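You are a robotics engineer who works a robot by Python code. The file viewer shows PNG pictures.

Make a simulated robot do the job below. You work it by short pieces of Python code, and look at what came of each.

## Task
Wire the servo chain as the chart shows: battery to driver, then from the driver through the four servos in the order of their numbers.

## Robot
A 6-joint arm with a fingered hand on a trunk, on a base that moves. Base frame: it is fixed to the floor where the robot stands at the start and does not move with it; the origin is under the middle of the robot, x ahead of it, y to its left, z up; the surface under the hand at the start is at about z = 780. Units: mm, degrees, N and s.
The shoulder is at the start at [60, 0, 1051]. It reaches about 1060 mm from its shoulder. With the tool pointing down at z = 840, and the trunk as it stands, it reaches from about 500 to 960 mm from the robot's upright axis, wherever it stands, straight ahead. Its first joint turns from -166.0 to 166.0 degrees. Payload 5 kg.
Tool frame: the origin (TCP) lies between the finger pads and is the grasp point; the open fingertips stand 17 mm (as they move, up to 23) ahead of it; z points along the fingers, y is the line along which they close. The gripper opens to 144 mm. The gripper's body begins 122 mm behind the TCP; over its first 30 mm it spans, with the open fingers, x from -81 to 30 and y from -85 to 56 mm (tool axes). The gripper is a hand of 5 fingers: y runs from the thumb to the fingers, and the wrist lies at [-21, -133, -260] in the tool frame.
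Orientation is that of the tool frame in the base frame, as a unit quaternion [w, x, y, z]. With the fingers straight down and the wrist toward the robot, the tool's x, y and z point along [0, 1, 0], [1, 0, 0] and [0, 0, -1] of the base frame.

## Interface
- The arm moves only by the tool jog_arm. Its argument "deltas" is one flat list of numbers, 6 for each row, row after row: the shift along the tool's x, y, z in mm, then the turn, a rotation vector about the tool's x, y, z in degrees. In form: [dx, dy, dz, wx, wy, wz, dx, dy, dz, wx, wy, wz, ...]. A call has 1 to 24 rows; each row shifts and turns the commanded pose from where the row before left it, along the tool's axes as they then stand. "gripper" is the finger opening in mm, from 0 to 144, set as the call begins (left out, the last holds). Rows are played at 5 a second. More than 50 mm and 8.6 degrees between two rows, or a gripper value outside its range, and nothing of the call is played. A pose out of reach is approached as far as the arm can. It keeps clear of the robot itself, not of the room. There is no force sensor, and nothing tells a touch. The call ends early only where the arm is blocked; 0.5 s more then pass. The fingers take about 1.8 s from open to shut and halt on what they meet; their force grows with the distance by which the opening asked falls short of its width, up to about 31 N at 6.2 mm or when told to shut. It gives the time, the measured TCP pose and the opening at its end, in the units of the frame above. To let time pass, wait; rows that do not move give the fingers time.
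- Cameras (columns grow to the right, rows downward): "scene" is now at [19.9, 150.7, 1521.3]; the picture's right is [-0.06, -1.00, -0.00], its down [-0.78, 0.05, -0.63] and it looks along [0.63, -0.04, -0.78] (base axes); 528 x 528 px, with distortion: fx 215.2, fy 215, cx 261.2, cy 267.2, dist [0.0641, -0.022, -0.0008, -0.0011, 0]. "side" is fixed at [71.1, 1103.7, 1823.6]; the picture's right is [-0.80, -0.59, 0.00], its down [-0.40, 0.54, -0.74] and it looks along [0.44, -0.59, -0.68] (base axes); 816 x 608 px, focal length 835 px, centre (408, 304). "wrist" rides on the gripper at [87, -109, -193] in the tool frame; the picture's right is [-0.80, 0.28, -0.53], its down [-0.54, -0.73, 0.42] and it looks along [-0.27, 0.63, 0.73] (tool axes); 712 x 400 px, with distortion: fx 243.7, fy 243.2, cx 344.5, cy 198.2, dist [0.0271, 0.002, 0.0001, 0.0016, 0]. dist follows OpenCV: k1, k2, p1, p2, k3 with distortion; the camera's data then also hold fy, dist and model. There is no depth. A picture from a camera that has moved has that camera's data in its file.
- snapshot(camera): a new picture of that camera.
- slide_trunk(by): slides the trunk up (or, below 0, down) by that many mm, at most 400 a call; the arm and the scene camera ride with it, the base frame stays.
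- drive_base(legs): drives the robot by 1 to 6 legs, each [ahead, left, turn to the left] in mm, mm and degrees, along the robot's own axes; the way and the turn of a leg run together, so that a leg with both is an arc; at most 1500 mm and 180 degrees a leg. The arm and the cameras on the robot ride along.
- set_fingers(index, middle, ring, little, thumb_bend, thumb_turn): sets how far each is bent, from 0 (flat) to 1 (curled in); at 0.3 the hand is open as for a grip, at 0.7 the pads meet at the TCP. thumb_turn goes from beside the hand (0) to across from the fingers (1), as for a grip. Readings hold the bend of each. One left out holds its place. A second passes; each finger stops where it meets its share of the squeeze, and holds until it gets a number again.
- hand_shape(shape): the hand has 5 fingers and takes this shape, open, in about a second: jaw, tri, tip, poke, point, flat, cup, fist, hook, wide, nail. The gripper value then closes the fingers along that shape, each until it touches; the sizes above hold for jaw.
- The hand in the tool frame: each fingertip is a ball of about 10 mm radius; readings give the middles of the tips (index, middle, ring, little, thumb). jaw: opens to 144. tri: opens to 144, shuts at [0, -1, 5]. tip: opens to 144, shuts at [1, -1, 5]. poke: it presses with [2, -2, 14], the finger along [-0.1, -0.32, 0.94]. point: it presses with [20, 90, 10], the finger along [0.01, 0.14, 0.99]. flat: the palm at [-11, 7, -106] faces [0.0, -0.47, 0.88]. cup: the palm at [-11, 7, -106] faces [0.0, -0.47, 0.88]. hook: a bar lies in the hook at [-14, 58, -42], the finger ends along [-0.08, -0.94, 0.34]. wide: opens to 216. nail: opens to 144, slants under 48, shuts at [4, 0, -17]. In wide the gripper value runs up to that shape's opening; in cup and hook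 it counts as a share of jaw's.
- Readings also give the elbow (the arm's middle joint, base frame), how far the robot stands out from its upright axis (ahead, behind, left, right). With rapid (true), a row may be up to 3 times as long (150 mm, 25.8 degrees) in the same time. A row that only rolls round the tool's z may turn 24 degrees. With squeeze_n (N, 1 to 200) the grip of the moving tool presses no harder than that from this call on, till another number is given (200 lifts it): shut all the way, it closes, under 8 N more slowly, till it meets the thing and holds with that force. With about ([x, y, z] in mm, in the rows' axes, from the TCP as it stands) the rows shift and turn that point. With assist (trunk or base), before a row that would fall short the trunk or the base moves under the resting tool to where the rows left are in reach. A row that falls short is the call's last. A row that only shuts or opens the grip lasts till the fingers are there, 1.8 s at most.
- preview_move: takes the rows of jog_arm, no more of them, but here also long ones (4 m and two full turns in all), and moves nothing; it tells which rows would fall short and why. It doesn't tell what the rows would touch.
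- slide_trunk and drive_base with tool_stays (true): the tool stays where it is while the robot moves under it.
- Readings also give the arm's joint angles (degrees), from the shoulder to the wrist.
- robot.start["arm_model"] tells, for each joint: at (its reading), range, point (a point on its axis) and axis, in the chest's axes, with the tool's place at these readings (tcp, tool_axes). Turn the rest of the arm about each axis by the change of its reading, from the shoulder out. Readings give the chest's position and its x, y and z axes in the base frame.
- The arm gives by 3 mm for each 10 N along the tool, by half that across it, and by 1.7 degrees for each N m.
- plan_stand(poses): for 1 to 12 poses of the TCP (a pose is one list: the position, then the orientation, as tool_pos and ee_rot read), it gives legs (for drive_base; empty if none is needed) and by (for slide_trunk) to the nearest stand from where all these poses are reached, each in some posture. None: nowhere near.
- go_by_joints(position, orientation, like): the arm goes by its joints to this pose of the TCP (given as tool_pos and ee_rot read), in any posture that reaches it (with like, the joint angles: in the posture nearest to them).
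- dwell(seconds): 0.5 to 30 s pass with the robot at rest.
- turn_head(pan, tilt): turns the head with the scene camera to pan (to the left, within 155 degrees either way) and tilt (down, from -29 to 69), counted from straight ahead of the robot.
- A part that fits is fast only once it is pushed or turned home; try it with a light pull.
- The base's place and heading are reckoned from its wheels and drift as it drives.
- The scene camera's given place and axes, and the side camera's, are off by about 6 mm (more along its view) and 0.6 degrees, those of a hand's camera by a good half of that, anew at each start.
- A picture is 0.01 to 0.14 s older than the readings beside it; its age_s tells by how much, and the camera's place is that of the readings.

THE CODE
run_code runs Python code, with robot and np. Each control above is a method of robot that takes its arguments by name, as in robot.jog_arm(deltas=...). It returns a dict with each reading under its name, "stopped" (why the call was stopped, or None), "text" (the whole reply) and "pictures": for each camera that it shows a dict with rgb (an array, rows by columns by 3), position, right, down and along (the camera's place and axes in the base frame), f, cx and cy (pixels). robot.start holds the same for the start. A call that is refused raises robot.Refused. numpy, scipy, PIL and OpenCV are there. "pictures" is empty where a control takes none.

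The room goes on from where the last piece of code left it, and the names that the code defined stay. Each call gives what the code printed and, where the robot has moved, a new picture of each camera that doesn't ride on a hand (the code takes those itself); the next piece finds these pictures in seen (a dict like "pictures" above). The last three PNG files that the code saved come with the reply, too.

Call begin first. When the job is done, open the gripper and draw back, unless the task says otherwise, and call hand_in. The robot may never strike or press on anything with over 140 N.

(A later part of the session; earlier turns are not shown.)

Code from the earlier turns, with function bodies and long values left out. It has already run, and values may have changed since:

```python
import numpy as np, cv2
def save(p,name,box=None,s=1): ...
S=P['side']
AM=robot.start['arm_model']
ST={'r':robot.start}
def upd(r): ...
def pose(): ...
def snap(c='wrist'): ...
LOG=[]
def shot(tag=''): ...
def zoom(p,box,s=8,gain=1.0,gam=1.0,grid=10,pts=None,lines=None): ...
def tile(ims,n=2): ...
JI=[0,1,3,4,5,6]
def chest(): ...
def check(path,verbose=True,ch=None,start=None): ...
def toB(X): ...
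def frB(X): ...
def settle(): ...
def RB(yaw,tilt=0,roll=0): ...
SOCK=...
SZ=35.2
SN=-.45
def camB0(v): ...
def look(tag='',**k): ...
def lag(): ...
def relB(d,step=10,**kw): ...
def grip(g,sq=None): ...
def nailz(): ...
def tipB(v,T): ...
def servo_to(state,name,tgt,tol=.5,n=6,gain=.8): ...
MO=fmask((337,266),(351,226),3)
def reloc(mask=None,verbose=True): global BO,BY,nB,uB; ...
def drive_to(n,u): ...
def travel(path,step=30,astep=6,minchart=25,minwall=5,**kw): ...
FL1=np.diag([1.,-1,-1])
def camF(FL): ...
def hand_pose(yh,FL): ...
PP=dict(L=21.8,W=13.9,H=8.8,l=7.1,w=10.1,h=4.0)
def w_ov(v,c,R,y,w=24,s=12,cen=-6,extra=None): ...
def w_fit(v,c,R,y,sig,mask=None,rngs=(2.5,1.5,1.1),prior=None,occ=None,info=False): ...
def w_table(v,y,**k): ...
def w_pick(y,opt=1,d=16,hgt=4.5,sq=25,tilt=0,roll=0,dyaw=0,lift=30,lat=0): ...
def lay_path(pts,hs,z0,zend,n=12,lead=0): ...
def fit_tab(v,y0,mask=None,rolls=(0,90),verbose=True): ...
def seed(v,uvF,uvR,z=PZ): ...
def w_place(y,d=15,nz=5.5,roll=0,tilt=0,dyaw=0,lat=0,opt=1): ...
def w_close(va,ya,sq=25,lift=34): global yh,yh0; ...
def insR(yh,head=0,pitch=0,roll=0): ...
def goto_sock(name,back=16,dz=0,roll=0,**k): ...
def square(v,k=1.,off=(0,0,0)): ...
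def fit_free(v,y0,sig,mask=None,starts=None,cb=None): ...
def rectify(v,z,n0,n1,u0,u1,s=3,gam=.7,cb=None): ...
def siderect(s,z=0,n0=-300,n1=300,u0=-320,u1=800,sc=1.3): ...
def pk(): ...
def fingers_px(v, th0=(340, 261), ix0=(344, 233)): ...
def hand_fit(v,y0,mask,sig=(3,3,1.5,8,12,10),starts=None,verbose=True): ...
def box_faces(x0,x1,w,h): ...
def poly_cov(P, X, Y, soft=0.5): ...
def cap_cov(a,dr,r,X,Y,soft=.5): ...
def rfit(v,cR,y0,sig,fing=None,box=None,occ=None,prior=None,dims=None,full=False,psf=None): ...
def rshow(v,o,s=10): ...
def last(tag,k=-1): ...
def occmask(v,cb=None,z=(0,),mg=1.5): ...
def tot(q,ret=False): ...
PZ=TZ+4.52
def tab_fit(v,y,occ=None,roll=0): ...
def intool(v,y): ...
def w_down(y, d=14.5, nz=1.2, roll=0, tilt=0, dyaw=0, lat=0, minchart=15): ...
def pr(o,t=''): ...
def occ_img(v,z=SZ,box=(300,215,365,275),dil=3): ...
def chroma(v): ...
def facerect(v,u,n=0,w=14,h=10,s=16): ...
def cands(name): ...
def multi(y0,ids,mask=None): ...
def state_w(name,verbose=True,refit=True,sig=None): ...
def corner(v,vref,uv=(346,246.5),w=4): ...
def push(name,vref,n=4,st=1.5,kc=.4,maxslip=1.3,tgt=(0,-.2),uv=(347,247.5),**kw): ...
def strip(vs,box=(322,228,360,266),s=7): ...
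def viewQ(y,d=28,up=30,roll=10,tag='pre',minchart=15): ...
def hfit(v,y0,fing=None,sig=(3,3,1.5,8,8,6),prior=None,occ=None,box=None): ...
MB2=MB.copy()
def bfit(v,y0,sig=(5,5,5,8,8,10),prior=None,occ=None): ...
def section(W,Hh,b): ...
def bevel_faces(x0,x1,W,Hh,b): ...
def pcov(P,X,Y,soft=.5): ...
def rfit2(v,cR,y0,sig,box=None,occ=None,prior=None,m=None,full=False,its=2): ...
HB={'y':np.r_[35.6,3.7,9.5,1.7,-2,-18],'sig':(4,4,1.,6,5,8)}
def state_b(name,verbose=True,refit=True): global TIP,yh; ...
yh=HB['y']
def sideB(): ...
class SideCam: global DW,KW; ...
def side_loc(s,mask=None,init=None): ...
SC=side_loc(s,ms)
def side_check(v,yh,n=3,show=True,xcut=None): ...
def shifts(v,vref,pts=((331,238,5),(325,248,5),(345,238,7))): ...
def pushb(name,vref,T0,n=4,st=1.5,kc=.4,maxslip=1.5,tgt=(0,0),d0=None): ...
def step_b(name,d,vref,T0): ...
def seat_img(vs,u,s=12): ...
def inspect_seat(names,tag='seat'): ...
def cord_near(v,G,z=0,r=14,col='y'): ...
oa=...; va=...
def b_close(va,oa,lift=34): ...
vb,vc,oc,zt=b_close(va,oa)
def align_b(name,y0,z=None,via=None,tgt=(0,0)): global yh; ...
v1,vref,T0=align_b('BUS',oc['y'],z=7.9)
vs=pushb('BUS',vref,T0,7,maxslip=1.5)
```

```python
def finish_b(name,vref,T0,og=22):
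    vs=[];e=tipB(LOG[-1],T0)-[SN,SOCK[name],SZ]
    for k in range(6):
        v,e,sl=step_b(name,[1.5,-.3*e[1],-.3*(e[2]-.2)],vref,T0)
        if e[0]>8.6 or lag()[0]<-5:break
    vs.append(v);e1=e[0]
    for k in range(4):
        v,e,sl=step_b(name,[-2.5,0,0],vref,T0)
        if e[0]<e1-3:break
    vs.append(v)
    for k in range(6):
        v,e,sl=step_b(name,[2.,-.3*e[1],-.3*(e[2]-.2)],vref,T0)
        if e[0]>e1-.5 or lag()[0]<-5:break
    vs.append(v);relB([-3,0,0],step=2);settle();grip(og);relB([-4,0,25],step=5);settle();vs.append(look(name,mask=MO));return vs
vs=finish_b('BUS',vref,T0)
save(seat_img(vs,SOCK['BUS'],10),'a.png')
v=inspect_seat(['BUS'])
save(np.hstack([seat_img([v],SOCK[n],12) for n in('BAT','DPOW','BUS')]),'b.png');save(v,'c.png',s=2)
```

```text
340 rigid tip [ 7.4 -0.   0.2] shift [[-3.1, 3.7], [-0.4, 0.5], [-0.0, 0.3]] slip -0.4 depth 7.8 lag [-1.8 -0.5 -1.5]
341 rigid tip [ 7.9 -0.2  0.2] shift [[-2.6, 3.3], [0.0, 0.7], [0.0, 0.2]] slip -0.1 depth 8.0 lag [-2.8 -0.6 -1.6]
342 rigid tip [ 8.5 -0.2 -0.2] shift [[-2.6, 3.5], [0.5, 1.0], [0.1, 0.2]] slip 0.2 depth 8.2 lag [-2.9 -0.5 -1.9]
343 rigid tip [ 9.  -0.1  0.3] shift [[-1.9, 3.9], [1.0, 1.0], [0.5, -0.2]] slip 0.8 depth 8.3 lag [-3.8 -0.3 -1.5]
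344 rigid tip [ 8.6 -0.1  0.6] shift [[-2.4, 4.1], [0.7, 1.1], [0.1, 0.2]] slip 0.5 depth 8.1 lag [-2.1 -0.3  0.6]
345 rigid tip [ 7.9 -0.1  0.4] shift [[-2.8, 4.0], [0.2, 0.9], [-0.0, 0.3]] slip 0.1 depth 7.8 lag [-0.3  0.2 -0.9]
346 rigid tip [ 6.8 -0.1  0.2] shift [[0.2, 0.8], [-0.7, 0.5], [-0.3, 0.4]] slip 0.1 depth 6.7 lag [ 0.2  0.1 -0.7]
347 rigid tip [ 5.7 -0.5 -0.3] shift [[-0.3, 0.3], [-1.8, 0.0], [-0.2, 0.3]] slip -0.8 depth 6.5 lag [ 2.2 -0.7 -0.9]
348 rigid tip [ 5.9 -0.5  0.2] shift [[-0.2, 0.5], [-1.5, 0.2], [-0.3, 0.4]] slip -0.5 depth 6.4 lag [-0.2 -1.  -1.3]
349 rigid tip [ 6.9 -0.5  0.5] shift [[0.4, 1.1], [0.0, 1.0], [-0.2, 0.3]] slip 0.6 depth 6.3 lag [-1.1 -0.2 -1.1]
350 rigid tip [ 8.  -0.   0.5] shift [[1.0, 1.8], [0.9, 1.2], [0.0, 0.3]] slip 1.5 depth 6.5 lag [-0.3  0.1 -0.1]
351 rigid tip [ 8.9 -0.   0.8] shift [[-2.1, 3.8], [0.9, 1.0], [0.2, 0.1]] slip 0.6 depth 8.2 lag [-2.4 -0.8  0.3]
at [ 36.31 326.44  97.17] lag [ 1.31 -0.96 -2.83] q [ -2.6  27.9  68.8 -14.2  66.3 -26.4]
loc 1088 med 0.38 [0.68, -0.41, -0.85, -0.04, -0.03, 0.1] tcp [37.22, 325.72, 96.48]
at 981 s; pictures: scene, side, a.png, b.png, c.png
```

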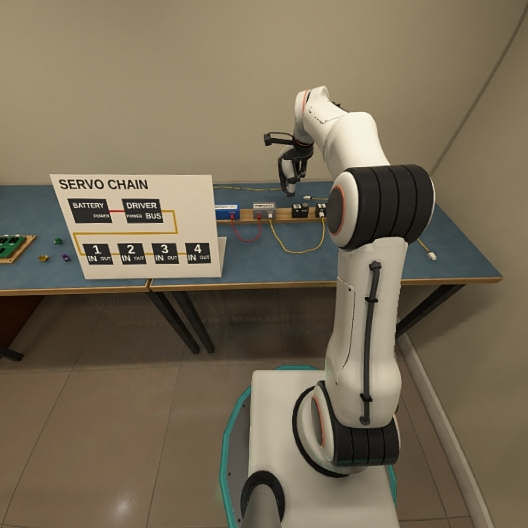

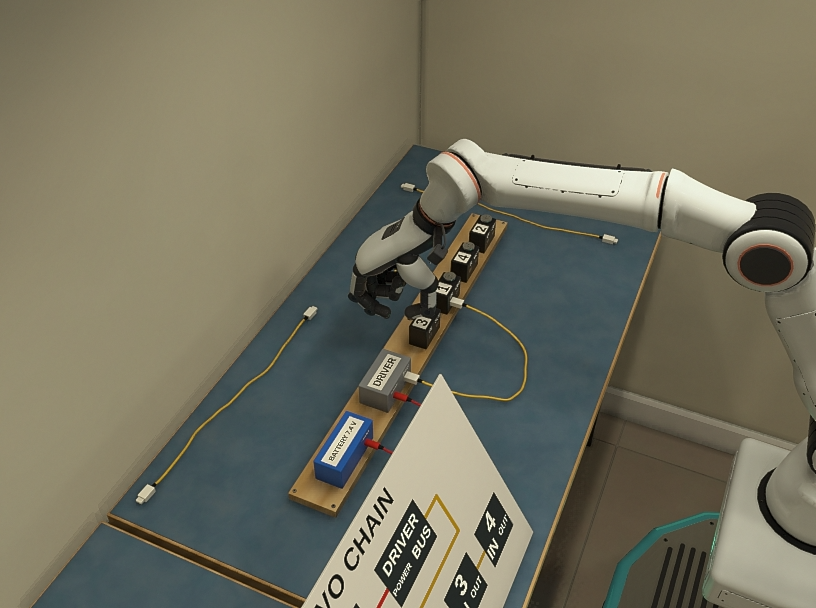

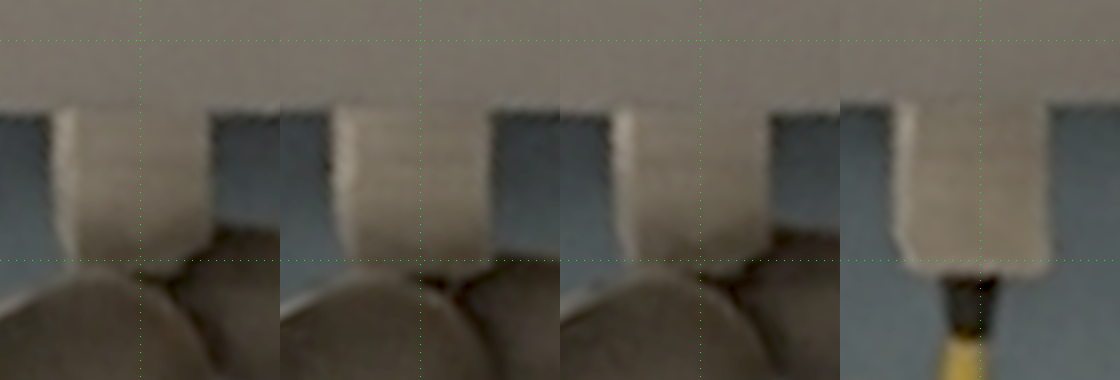

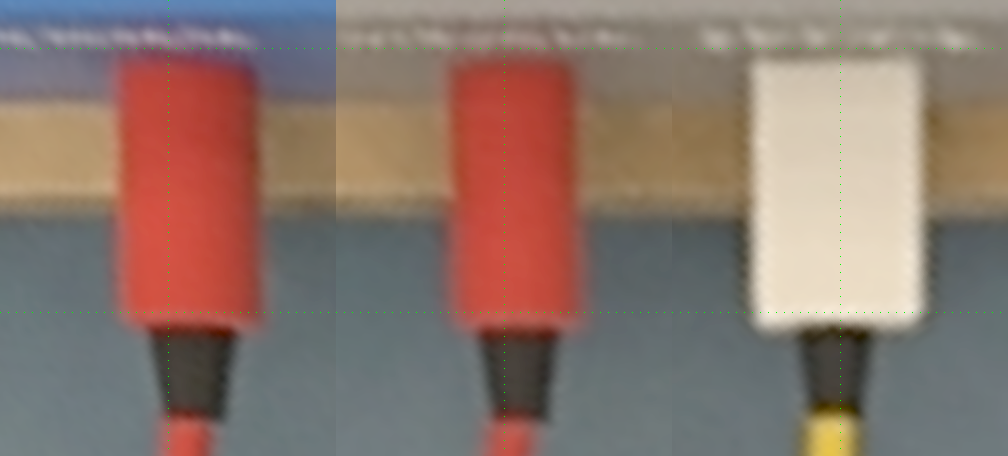

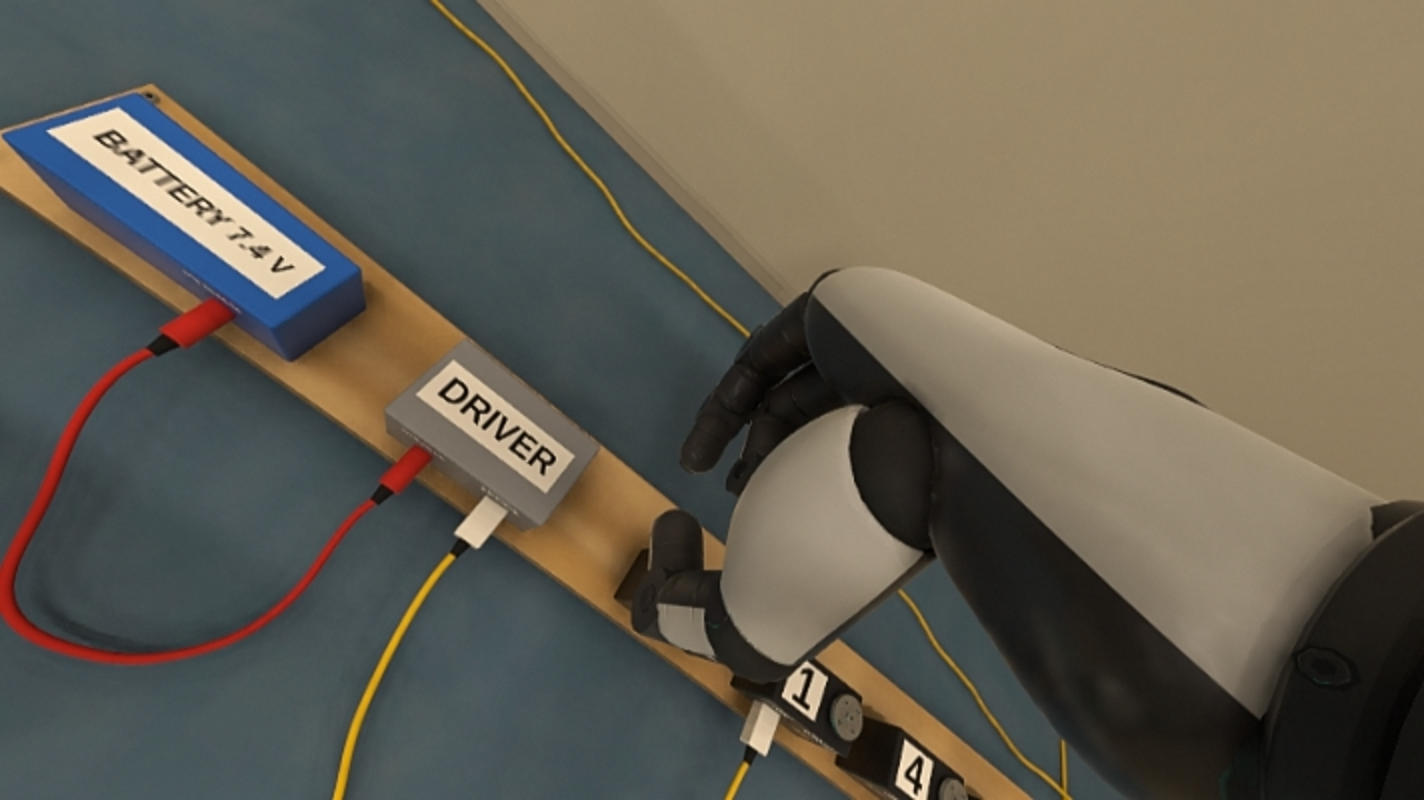

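```python
print(np.array(AM['range'])[JI])
cp,cR=chest();q0=np.array(ST['r']['joint angles'],float)
def chk(path,base,dz=0):
    c2=frB([base[0],base[1],toB(cp)[2]+dz]);p,R=pose();st=(p+c2-cp,R,q0)
    o=check([(frB(a),b) for a,b in path],verbose=False,ch=(c2,cR),start=st)
    print('base',base,dz)
    for (a,b),x in zip(path,o):print('  ',np.round(a),np.round(x[0][JI]).astype(int).tolist(),'err %.0f dq %.0f'%x[1:3],{k:v[0] for k,v in x[3].items()})
path=[((-60,-100,110),RB(20,0,10)),((-186,-144,60),RB(90,0,10)),((-186,-144,0),RB(90,0,10)),((-220,-130,300),RB(90,0,10)),((-220,20,220),RB(20,0,10)),((-170,140,130),RB(-45,0,10)),((-70,160,30),RB(-90,0,17)),((-70,0,30),RB(-90,0,17)),((-70,-30,30),RB(-90,0,17))]
for b in((-720,284),(-740,120),(-760,20)):chk(path,b)
```

```text
[[-164.  164.]
 [ -84.  118.]
 [   2.  147.]
 [-164.  164.]
 [-164.  164.]
 [-172.  172.]]
base (-720, 284) 0
   [ -60 -100  110] [38, 44, 41, -6, 97, -90] err 0 dq 7 {'chart': 175, 'wallR': 192, 'wallB': 186}
   [-186 -144   60] [43, 43, 50, -25, 124, -172] err 28 dq 12 {'chart': 407, 'wallR': 119, 'wallB': 276}
   [-186 -144    0] [44, 46, 53, -22, 118, -172] err 23 dq 3 {'chart': 407, 'wallR': 133, 'wallB': 394}
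   [-220 -130  300] [45, 28, 41, -32, 140, -172] err 80 dq 2 {'chart': 407, 'wallR': 138, 'wallB': 398}
   [-220   20  220] [39, 6, 82, -5, 95, -91] err 56 dq 19 {'chart': 407, 'wallR': 186, 'wallB': 417}
   [-170  140  130] [12, -4, 105, -35, 67, 20] err 0 dq 13 {'chart': 287, 'wallR': 335, 'wallB': 394}
   [-70 160  30] [6, 22, 85, -45, 84, 65] err 0 dq 10 {'chart': 285, 'wallR': 446, 'wallB': 246}
   [-70   0  30] [21, 29, 75, -43, 82, 51] err 0 dq 3 {'chart': 316, 'wallR': 312, 'wallB': 246}
   [-70 -30  30] [23, 31, 72, -43, 82, 48] err 0 dq 2 {'chart': 401, 'wallR': 282, 'wallB': 246}
base (-740, 120) 0
   [ -60 -100  110] [25, 27, 68, -1, 79, -74] err 0 dq 5 {'chart': 326, 'wallR': 192, 'wallB': 207}
   [-186 -144   60] [32, 30, 71, -17, 116, -164] err 0 dq 11 {'chart': 530, 'wallR': 112, 'wallB': 276}
   [-186 -144    0] [32, 32, 76, -12, 106, -162] err 0 dq 5 {'chart': 530, 'wallR': 112, 'wallB': 396}
   [-220 -130  300] [33, 21, 50, -36, 150, -172] err 34 dq 6 {'chart': 530, 'wallR': 113, 'wallB': 399}
   [-220   20  220] [19, -6, 94, -6, 85, -68] err 10 dq 17 {'chart': 495, 'wallR': 149, 'wallB': 417}
   [-170  140  130] [-10, -2, 102, -45, 76, 40] err 0 dq 13 {'chart': 287, 'wallR': 335, 'wallB': 394}
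   [-70 160  30] [-11, 26, 80, -48, 93, 76] err 0 dq 7 {'chart': 285, 'wallR': 443, 'wallB': 246}
   [-70   0  30] [5, 25, 81, -46, 86, 64] err 0 dq 3 {'chart': 324, 'wallR': 312, 'wallB': 246}
   [-70 -30  30] [8, 26, 80, -46, 85, 62] err 0 dq 1 {'chart': 463, 'wallR': 282, 'wallB': 246}
base (-760, 20) 0
   [ -60 -100  110] [15, 24, 73, -2, 73, -62] err 0 dq 6 {'chart': 426, 'wallR': 192, 'wallB': 229}
   [-186 -144   60] [23, 24, 79, -10, 108, -153] err 0 dq 11 {'chart': 600, 'wallR': 112, 'wallB': 276}
   [-186 -144    0] [23, 27, 84, -5, 98, -151] err 0 dq 5 {'chart': 618, 'wallR': 112, 'wallB': 396}
   [-220 -130  300] [23, 22, 49, -41, 158, -172] err 8 dq 10 {'chart': 616, 'wallR': 113, 'wallB': 399}
   [-220   20  220] [5, -6, 94, -10, 80, -52] err 0 dq 17 {'chart': 495, 'wallR': 140, 'wallB': 417}
   [-170  140  130] [-22, 5, 94, -50, 83, 48] err 0 dq 13 {'chart': 287, 'wallR': 335, 'wallB': 394}
   [-70 160  30] [-19, 34, 68, -51, 102, 79] err 0 dq 6 {'chart': 285, 'wallR': 343, 'wallB': 246}
   [-70   0  30] [-5, 28, 76, -48, 92, 71] err 0 dq 2 {'chart': 324, 'wallR': 312, 'wallB': 246}
   [-70 -30  30] [-2, 28, 76, -48, 91, 68] err 0 dq 1 {'chart': 471, 'wallR': 282, 'wallB': 246}
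at 981 s; pictures: none, as the robot has not moved
```

```python
travel([((-40,250,140),RB(0,0,10))],step=20)
drive_to(-740,100)
travel([((-60,60,120),RB(-20,0,10))],step=20)
v=reloc()
travel([((-150,-100,110),RB(50,0,10))],step=20)
v,o=viewQ(np.r_[-218,-144,PZ,180,0,0],roll=10)
save(rshow(v,o,8),'a.png');save(v,'b.png',s=2)
```

```text
at [-41.08 249.98 139.47] lag [-1.08 -0.02 -0.53] q [  4.3  13.6  83.  -14.5  66.1 -25.2]
base [-738.41  102.22   93.17] tool [-60.87  70.24 139.17]
at [-60.25  60.26 119.97] lag [-0.25  0.26 -0.03] q [  1.8  13.3  86.1 -26.5  64.3   2.7]
loc 756 med 0.26 [1.85, 2.7, 0.05, 0.0, 0.14, 0.03] tcp [-59.42, 63.07, 119.19]
board [707.75 -12.34 780.13] 12.67 base at [-737.05  104.63   93.17]
at [-147.78  -98.14  107.77] lag [ 2.22  1.86 -2.23] q [  28.5   19.1   80.1    0.1   92.2 -112.8]
at [-179.83 -143.62   23.67] lag [ 0.47  0.93 -0.34] q [  31.3   30.1   76.2  -12.2  108.5 -160.9]
 roll 0 inl 82 of 97 med 0.13 [-217.21 -141.93    2.72  179.52   -0.12    0.24]
 roll 90 inl 44 of 66 med 0.21 [-218.54 -141.26    5.15  179.09    0.03   90.83]
[-217.31 -141.95    2.72  180.26    0.      0.01] rms 8.6
at 995 s; pictures: scene, side, a.png, b.png
```

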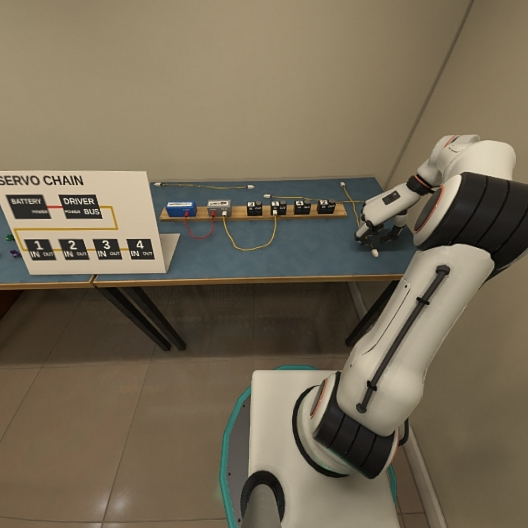

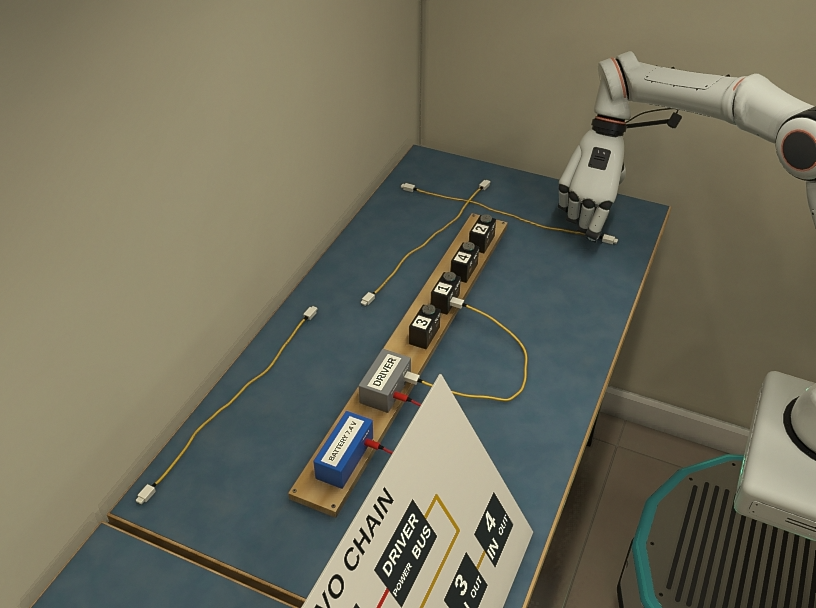

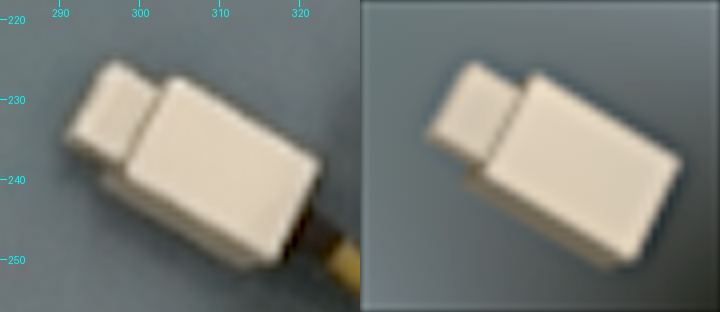

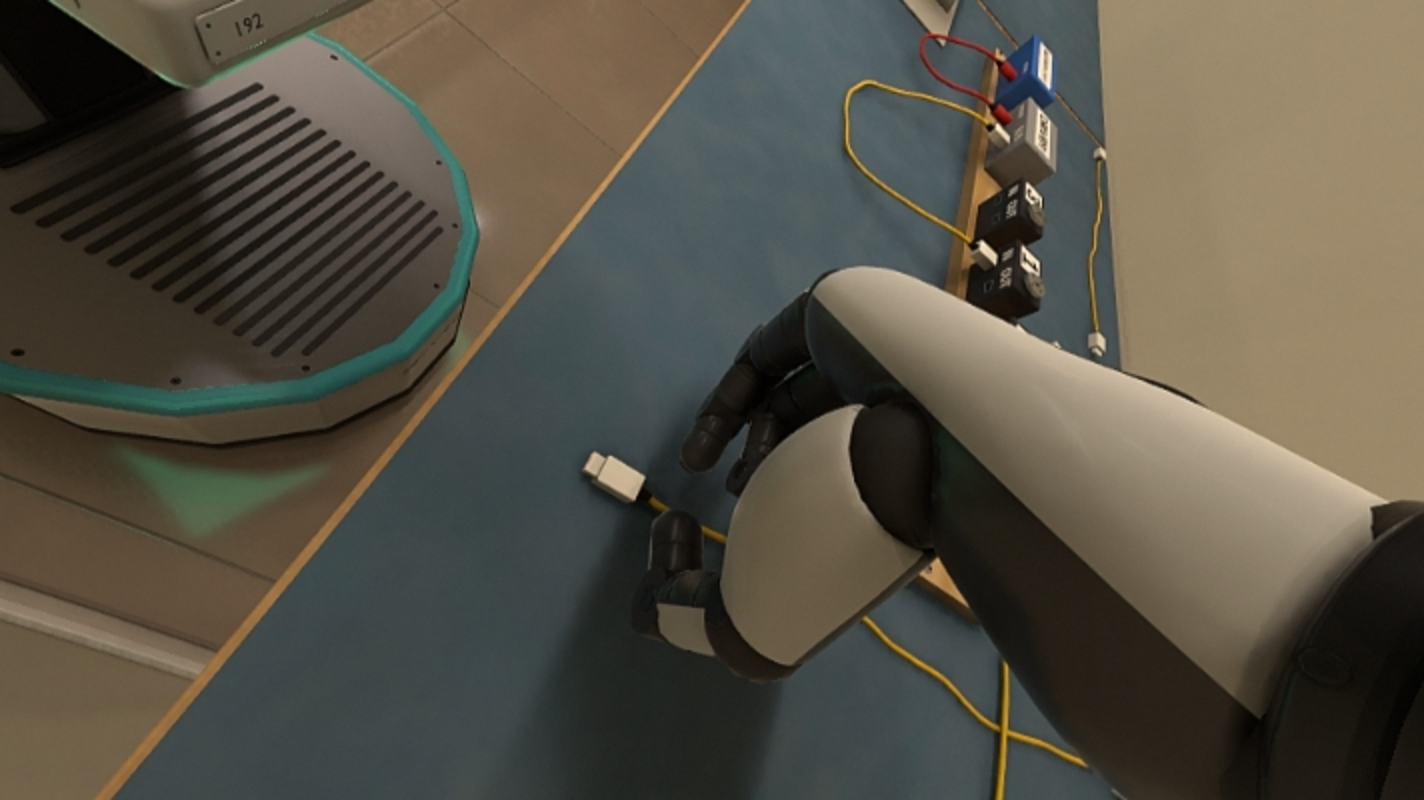

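```python
grip(26,8)
va,oa=w_down(o['y'],d=29,nz=1.5,roll=10)
vb,vc,oc,zt=b_close(va,oa)
if oc['rms']<10 and abs(oc['y'][0]-35)<3:
    travel([((-215,-135,110),RB(80,0,12)),((-235,-110,200),RB(60,0,15))],step=10,astep=3)
    v=shot('carry');o=bfit(v,oc['y']);pr(o,'carry')
s=snap('side');save(zoom(s,(380,100,680,300),4,grid=20),'a.png');save(rshow(v,o),'b.png')
```

```text
at [-184.05 -141.44   11.07] lag [ 0.55  0.91 -0.94] q [  31.3   29.7   78.4  -11.1  106.1 -160.5]
nail [-188.9  -144.32    4.68] lag [-0.68  1.36  3.9 ] plug [-217.94 -142.89    2.72  180.03] rms 10.6 in tool [31.71 -1.49  4.62 -0.37  0.06 -9.24]
shut [35.6, 2.6, 11.6, 2.4, -1.3, -10.1] rms 9.6 fing [] gap 0.4
  if flat on table [34.62  0.8   8.55  1.42  0.36 -9.85] nail [-189.16 -144.93    0.47] [-0.94  0.7  -0.3 ]
lift [36.6, 2.8, 11.5, 1.9, -3.3, -10.5] rms 8.2 fing [] gap 0.0
at [-234.3  -109.65  198.77] lag [ 0.7   0.35 -1.23] q [  31.4   10.5   77.9  -14.9  113.3 -129.6]
carry [37.0, 2.5, 12.0, 1.4, -5.0, -12.0] rms 6.0 fing [] gap 0.0
at 1016 s; pictures: scene, side, a.png, b.png
```

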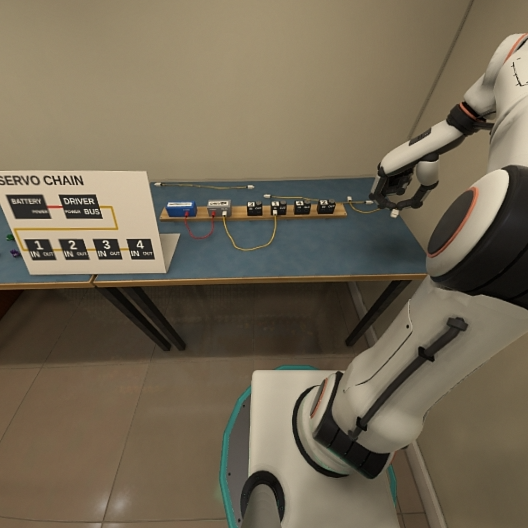

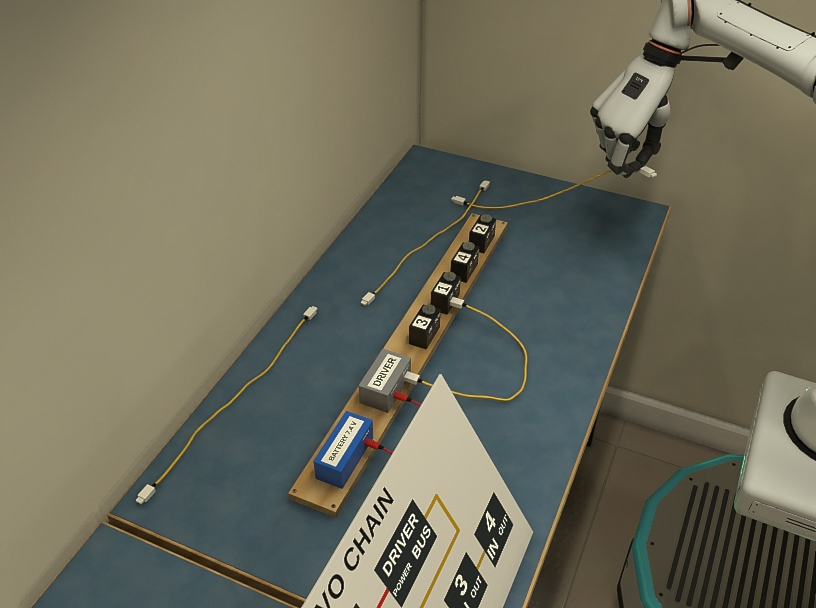

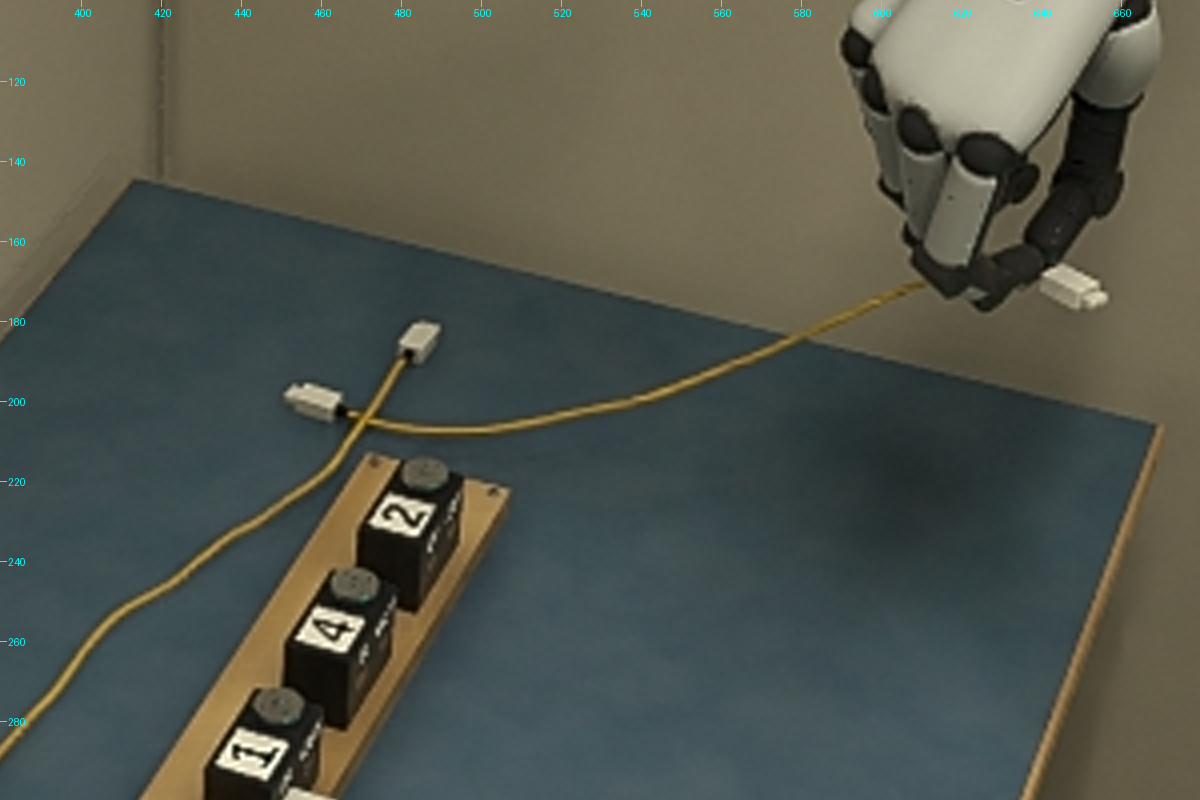

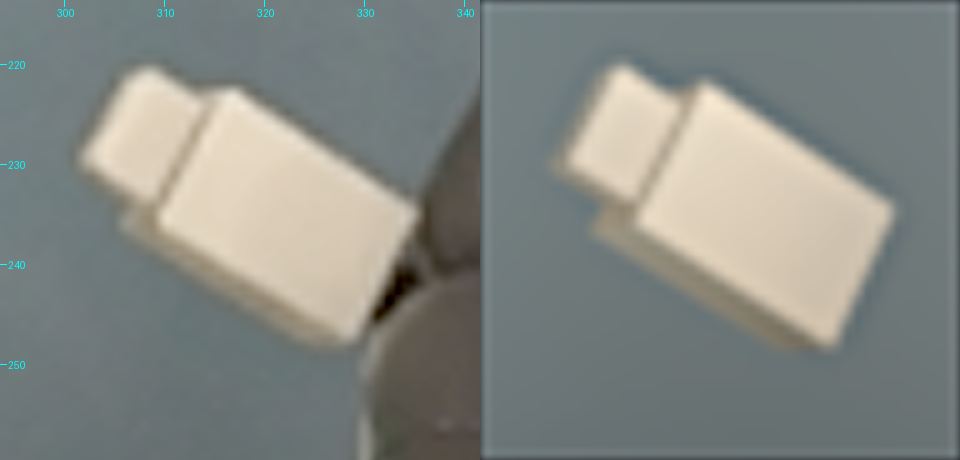

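```python
ims=[]
for p,R in (((-240,-110,240),RB(55,0,15)),((-245,-110,285),RB(50,0,15)),((-250,-105,330),RB(45,0,15))):
    travel([(p,R)],step=8,astep=3);ims.append(zoom(snap('side'),(430,160,590,260),5,grid=20))
save(tile(ims,2),'a.png')
```

```text
at [-240.71 -109.44  239.57] lag [-0.71  0.56 -0.43] q [  31.8    9.8   72.9  -17.7  118.4 -125.8]
at [-244.41 -109.94  283.57] lag [ 0.59  0.06 -1.43] q [  32.3   10.9   65.1  -21.9  125.8 -123.2]
at [-249.81 -103.39  327.07] lag [ 0.19  1.61 -2.93] q [  32.2   12.    56.9  -26.8  133.7 -120.9]
at 1023 s; pictures: scene, side, a.png
```

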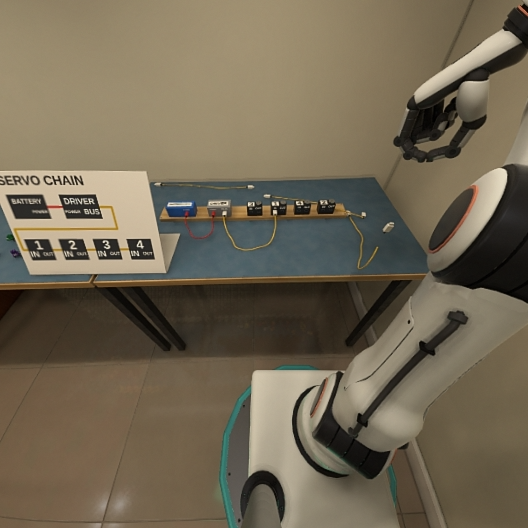

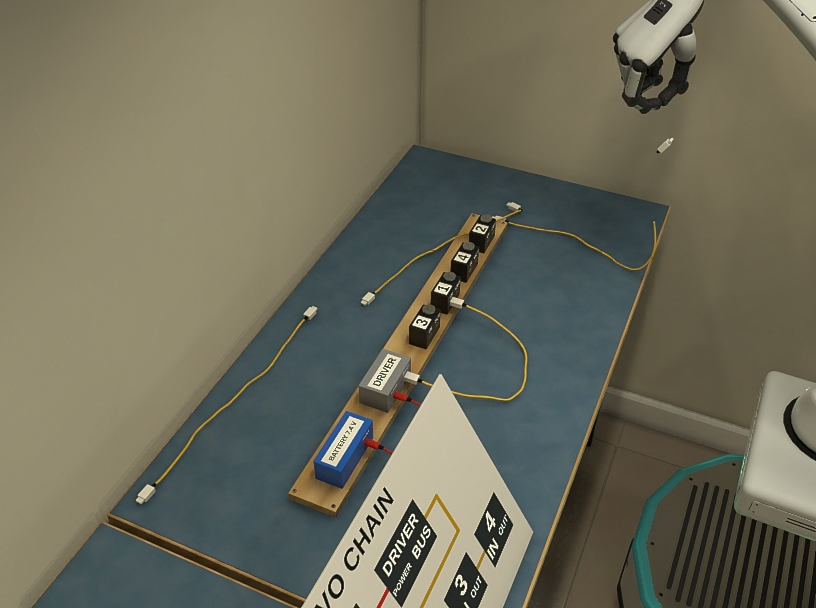

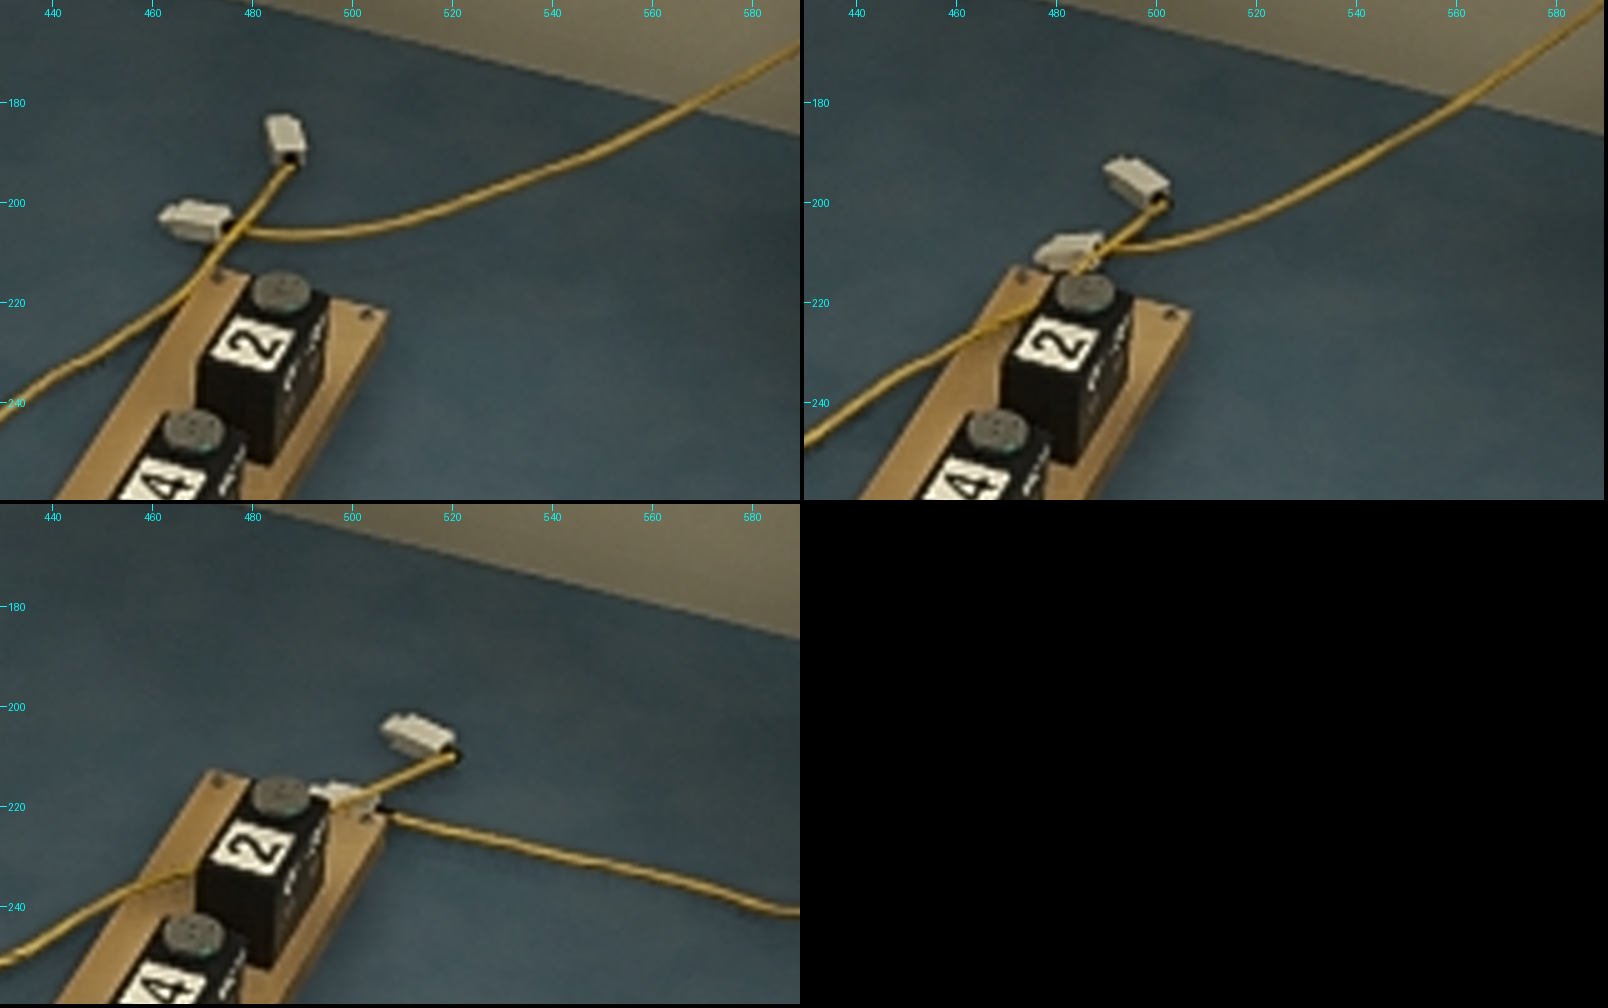

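```python
s0=seen['side'];sc0=seen['scene']
upd(robot.dwell(seconds=1.5));s=snap('side');sc=snap('scene');v=shot('lost');print(ST['r']['finger_gap'])
save(np.hstack([zoom(s0,(560,80,720,300),4,grid=20),zoom(s,(560,80,720,300),4,grid=20)]),'a.png');save(zoom(sc,(300,170,460,400),4,grid=20),'b.png');save(v,'c.png',s=2)
```

```text
0.0
at 1027 s; pictures: scene, side, a.png, b.png, c.png
```

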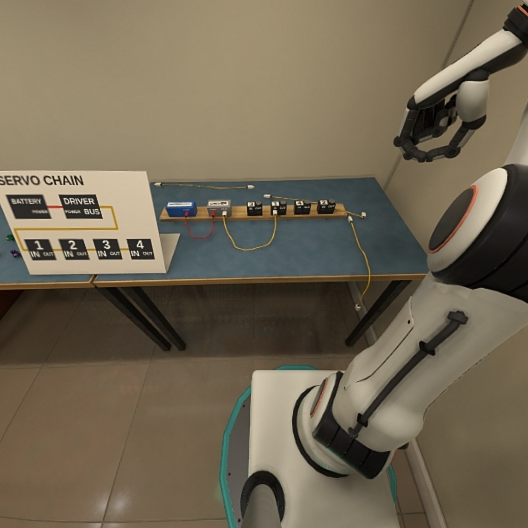

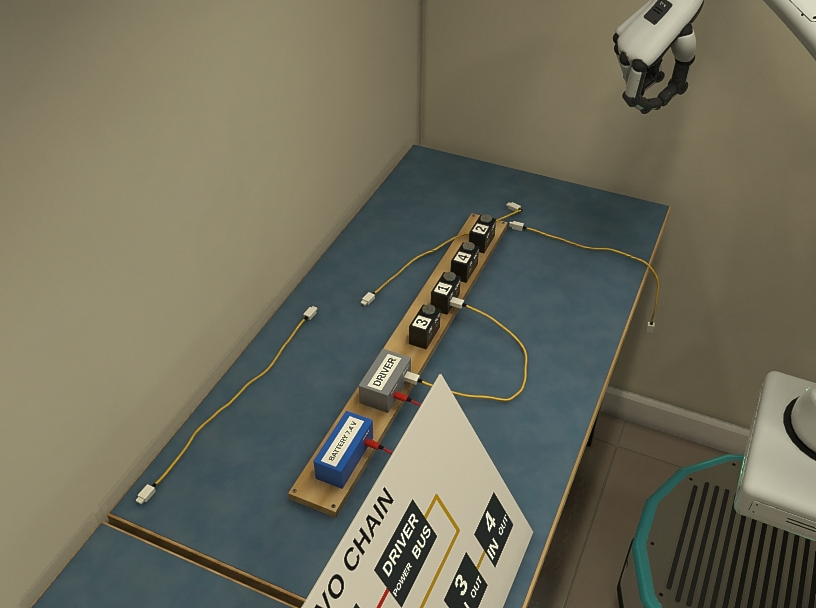

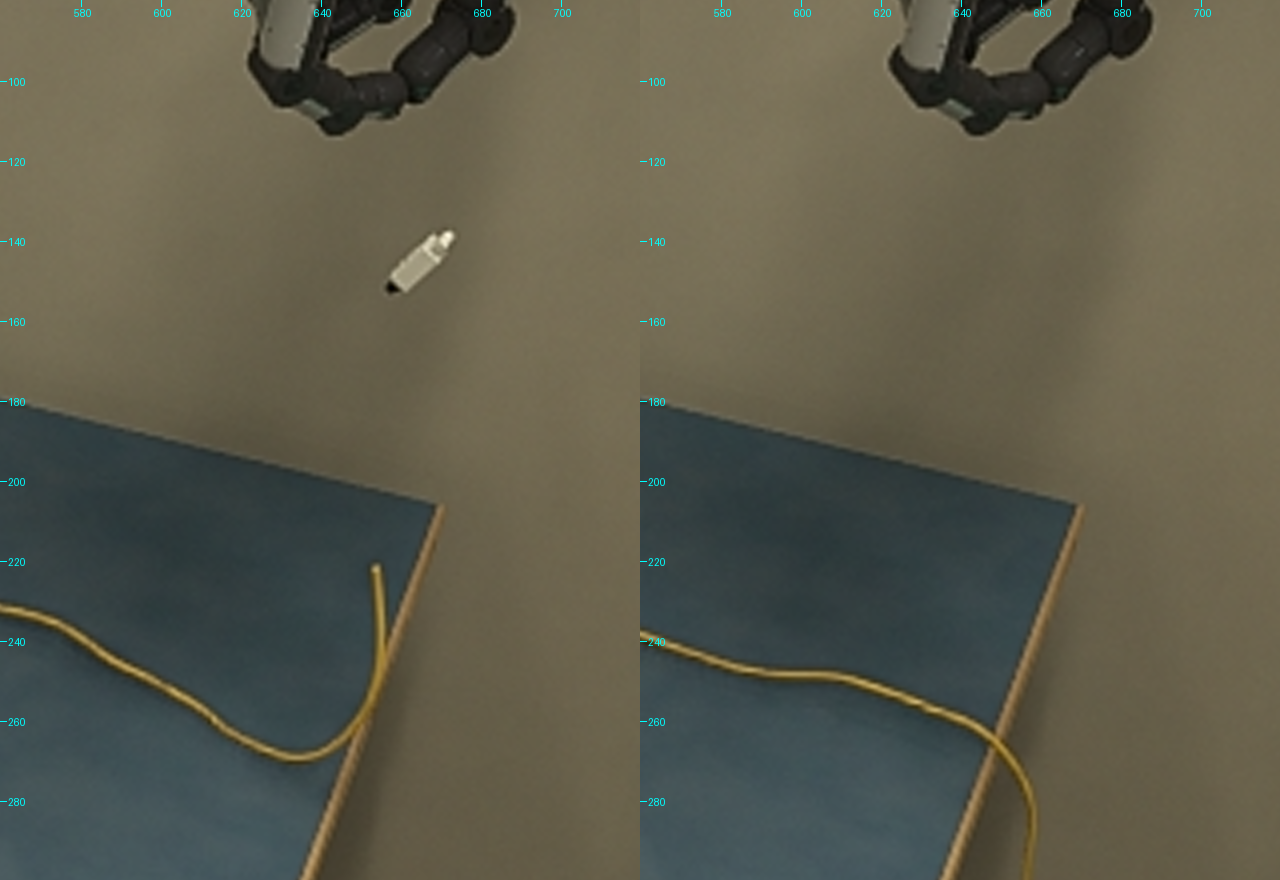

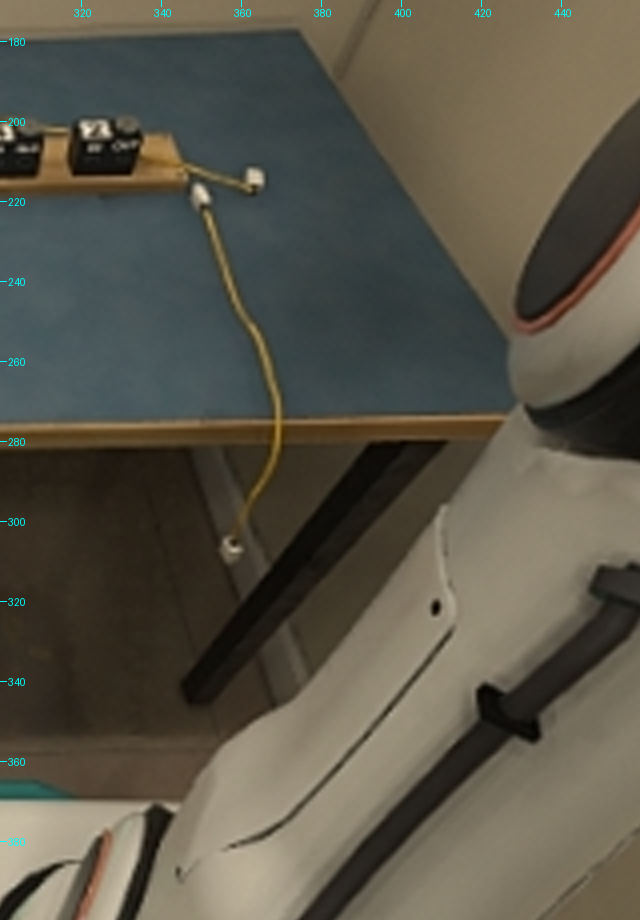

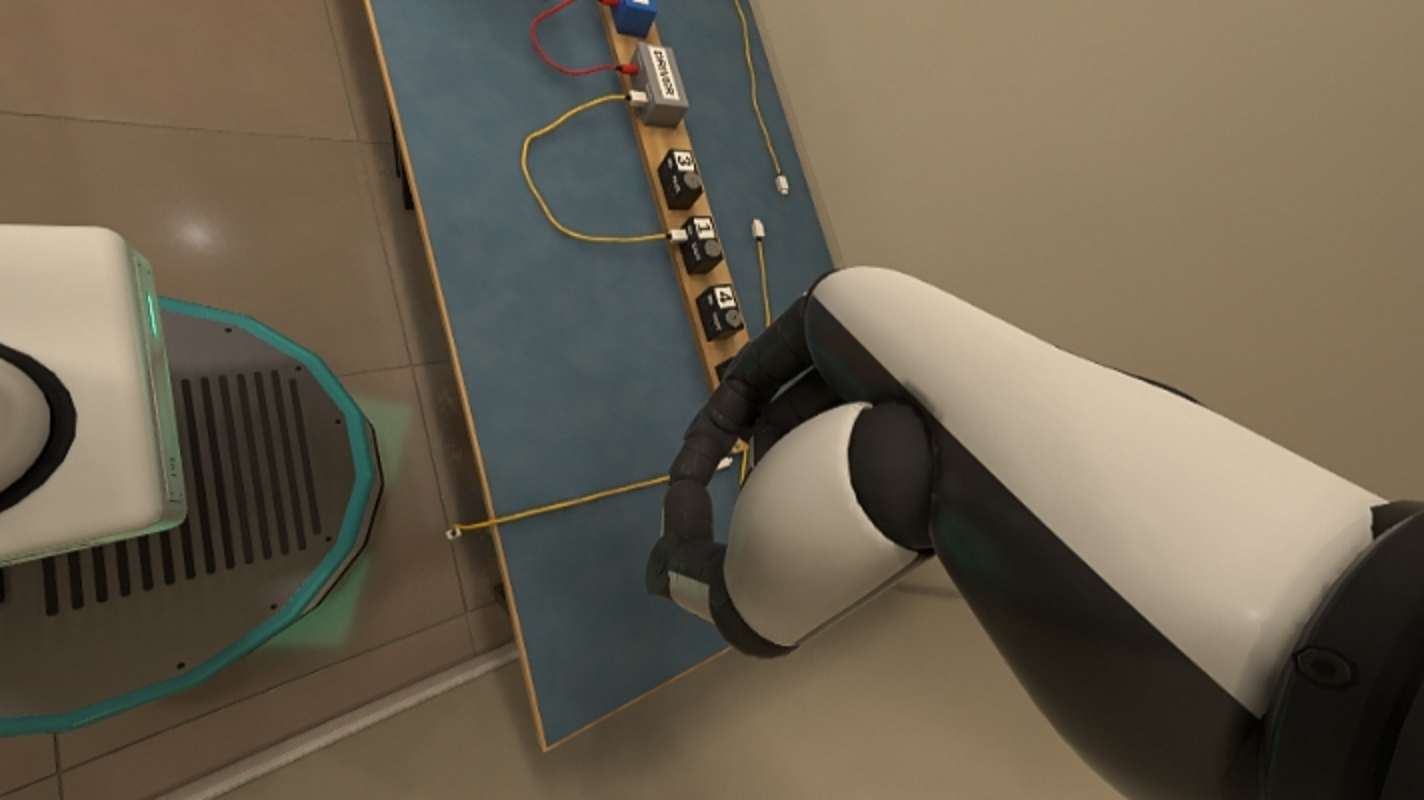

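```python
def sray(uv,z=PZ):
    c,R=SC;d=R@np.array([(uv[0]-S['cx'])/S['f'],(uv[1]-S['cy'])/S['f'],1]);return c+d*(z-c[2])/d[2]
a=sray((511.5,225));b=sray((524,227.5));print(a,b);hd=np.degrees(np.arctan2(*(a-b)[1::-1]))
grip(26,8)
travel([((-180,-100,200),RB(0,0,10)),((-90,-110,90),RB(-80,0,10))],step=30,astep=7)
v,o=viewQ(np.r_[a[0]-3,a[1],PZ,hd,0,0],roll=10)
save(rshow(v,o,8),'a.png');save(v,'b.png',s=2)
```

```text
[ -16.07 -105.35    2.72] [ -41.87 -108.13    2.72]
at [ -90.1  -109.67   88.97] lag [-0.1   0.33 -1.03] q [ 11.8  19.5  82.1 -49.9  81.6  50.8]
at [ -56.72 -107.54   23.77] lag [-0.11  1.3  -0.24] q [ 10.7  27.6  79.7 -50.2  78.1  59.3]
 roll 0 inl 52 of 66 med 0.18 [ -18.35 -106.49    2.72    2.37    0.08   -0.12]
 roll 90 inl 57 of 88 med 0.23 [ -17.15 -106.92    5.15    1.44    0.06   91.26]
[ -17.18 -106.92    5.2     1.71    0.     90.02] rms 13.8
at 1036 s; pictures: scene, side, a.png, b.png
```

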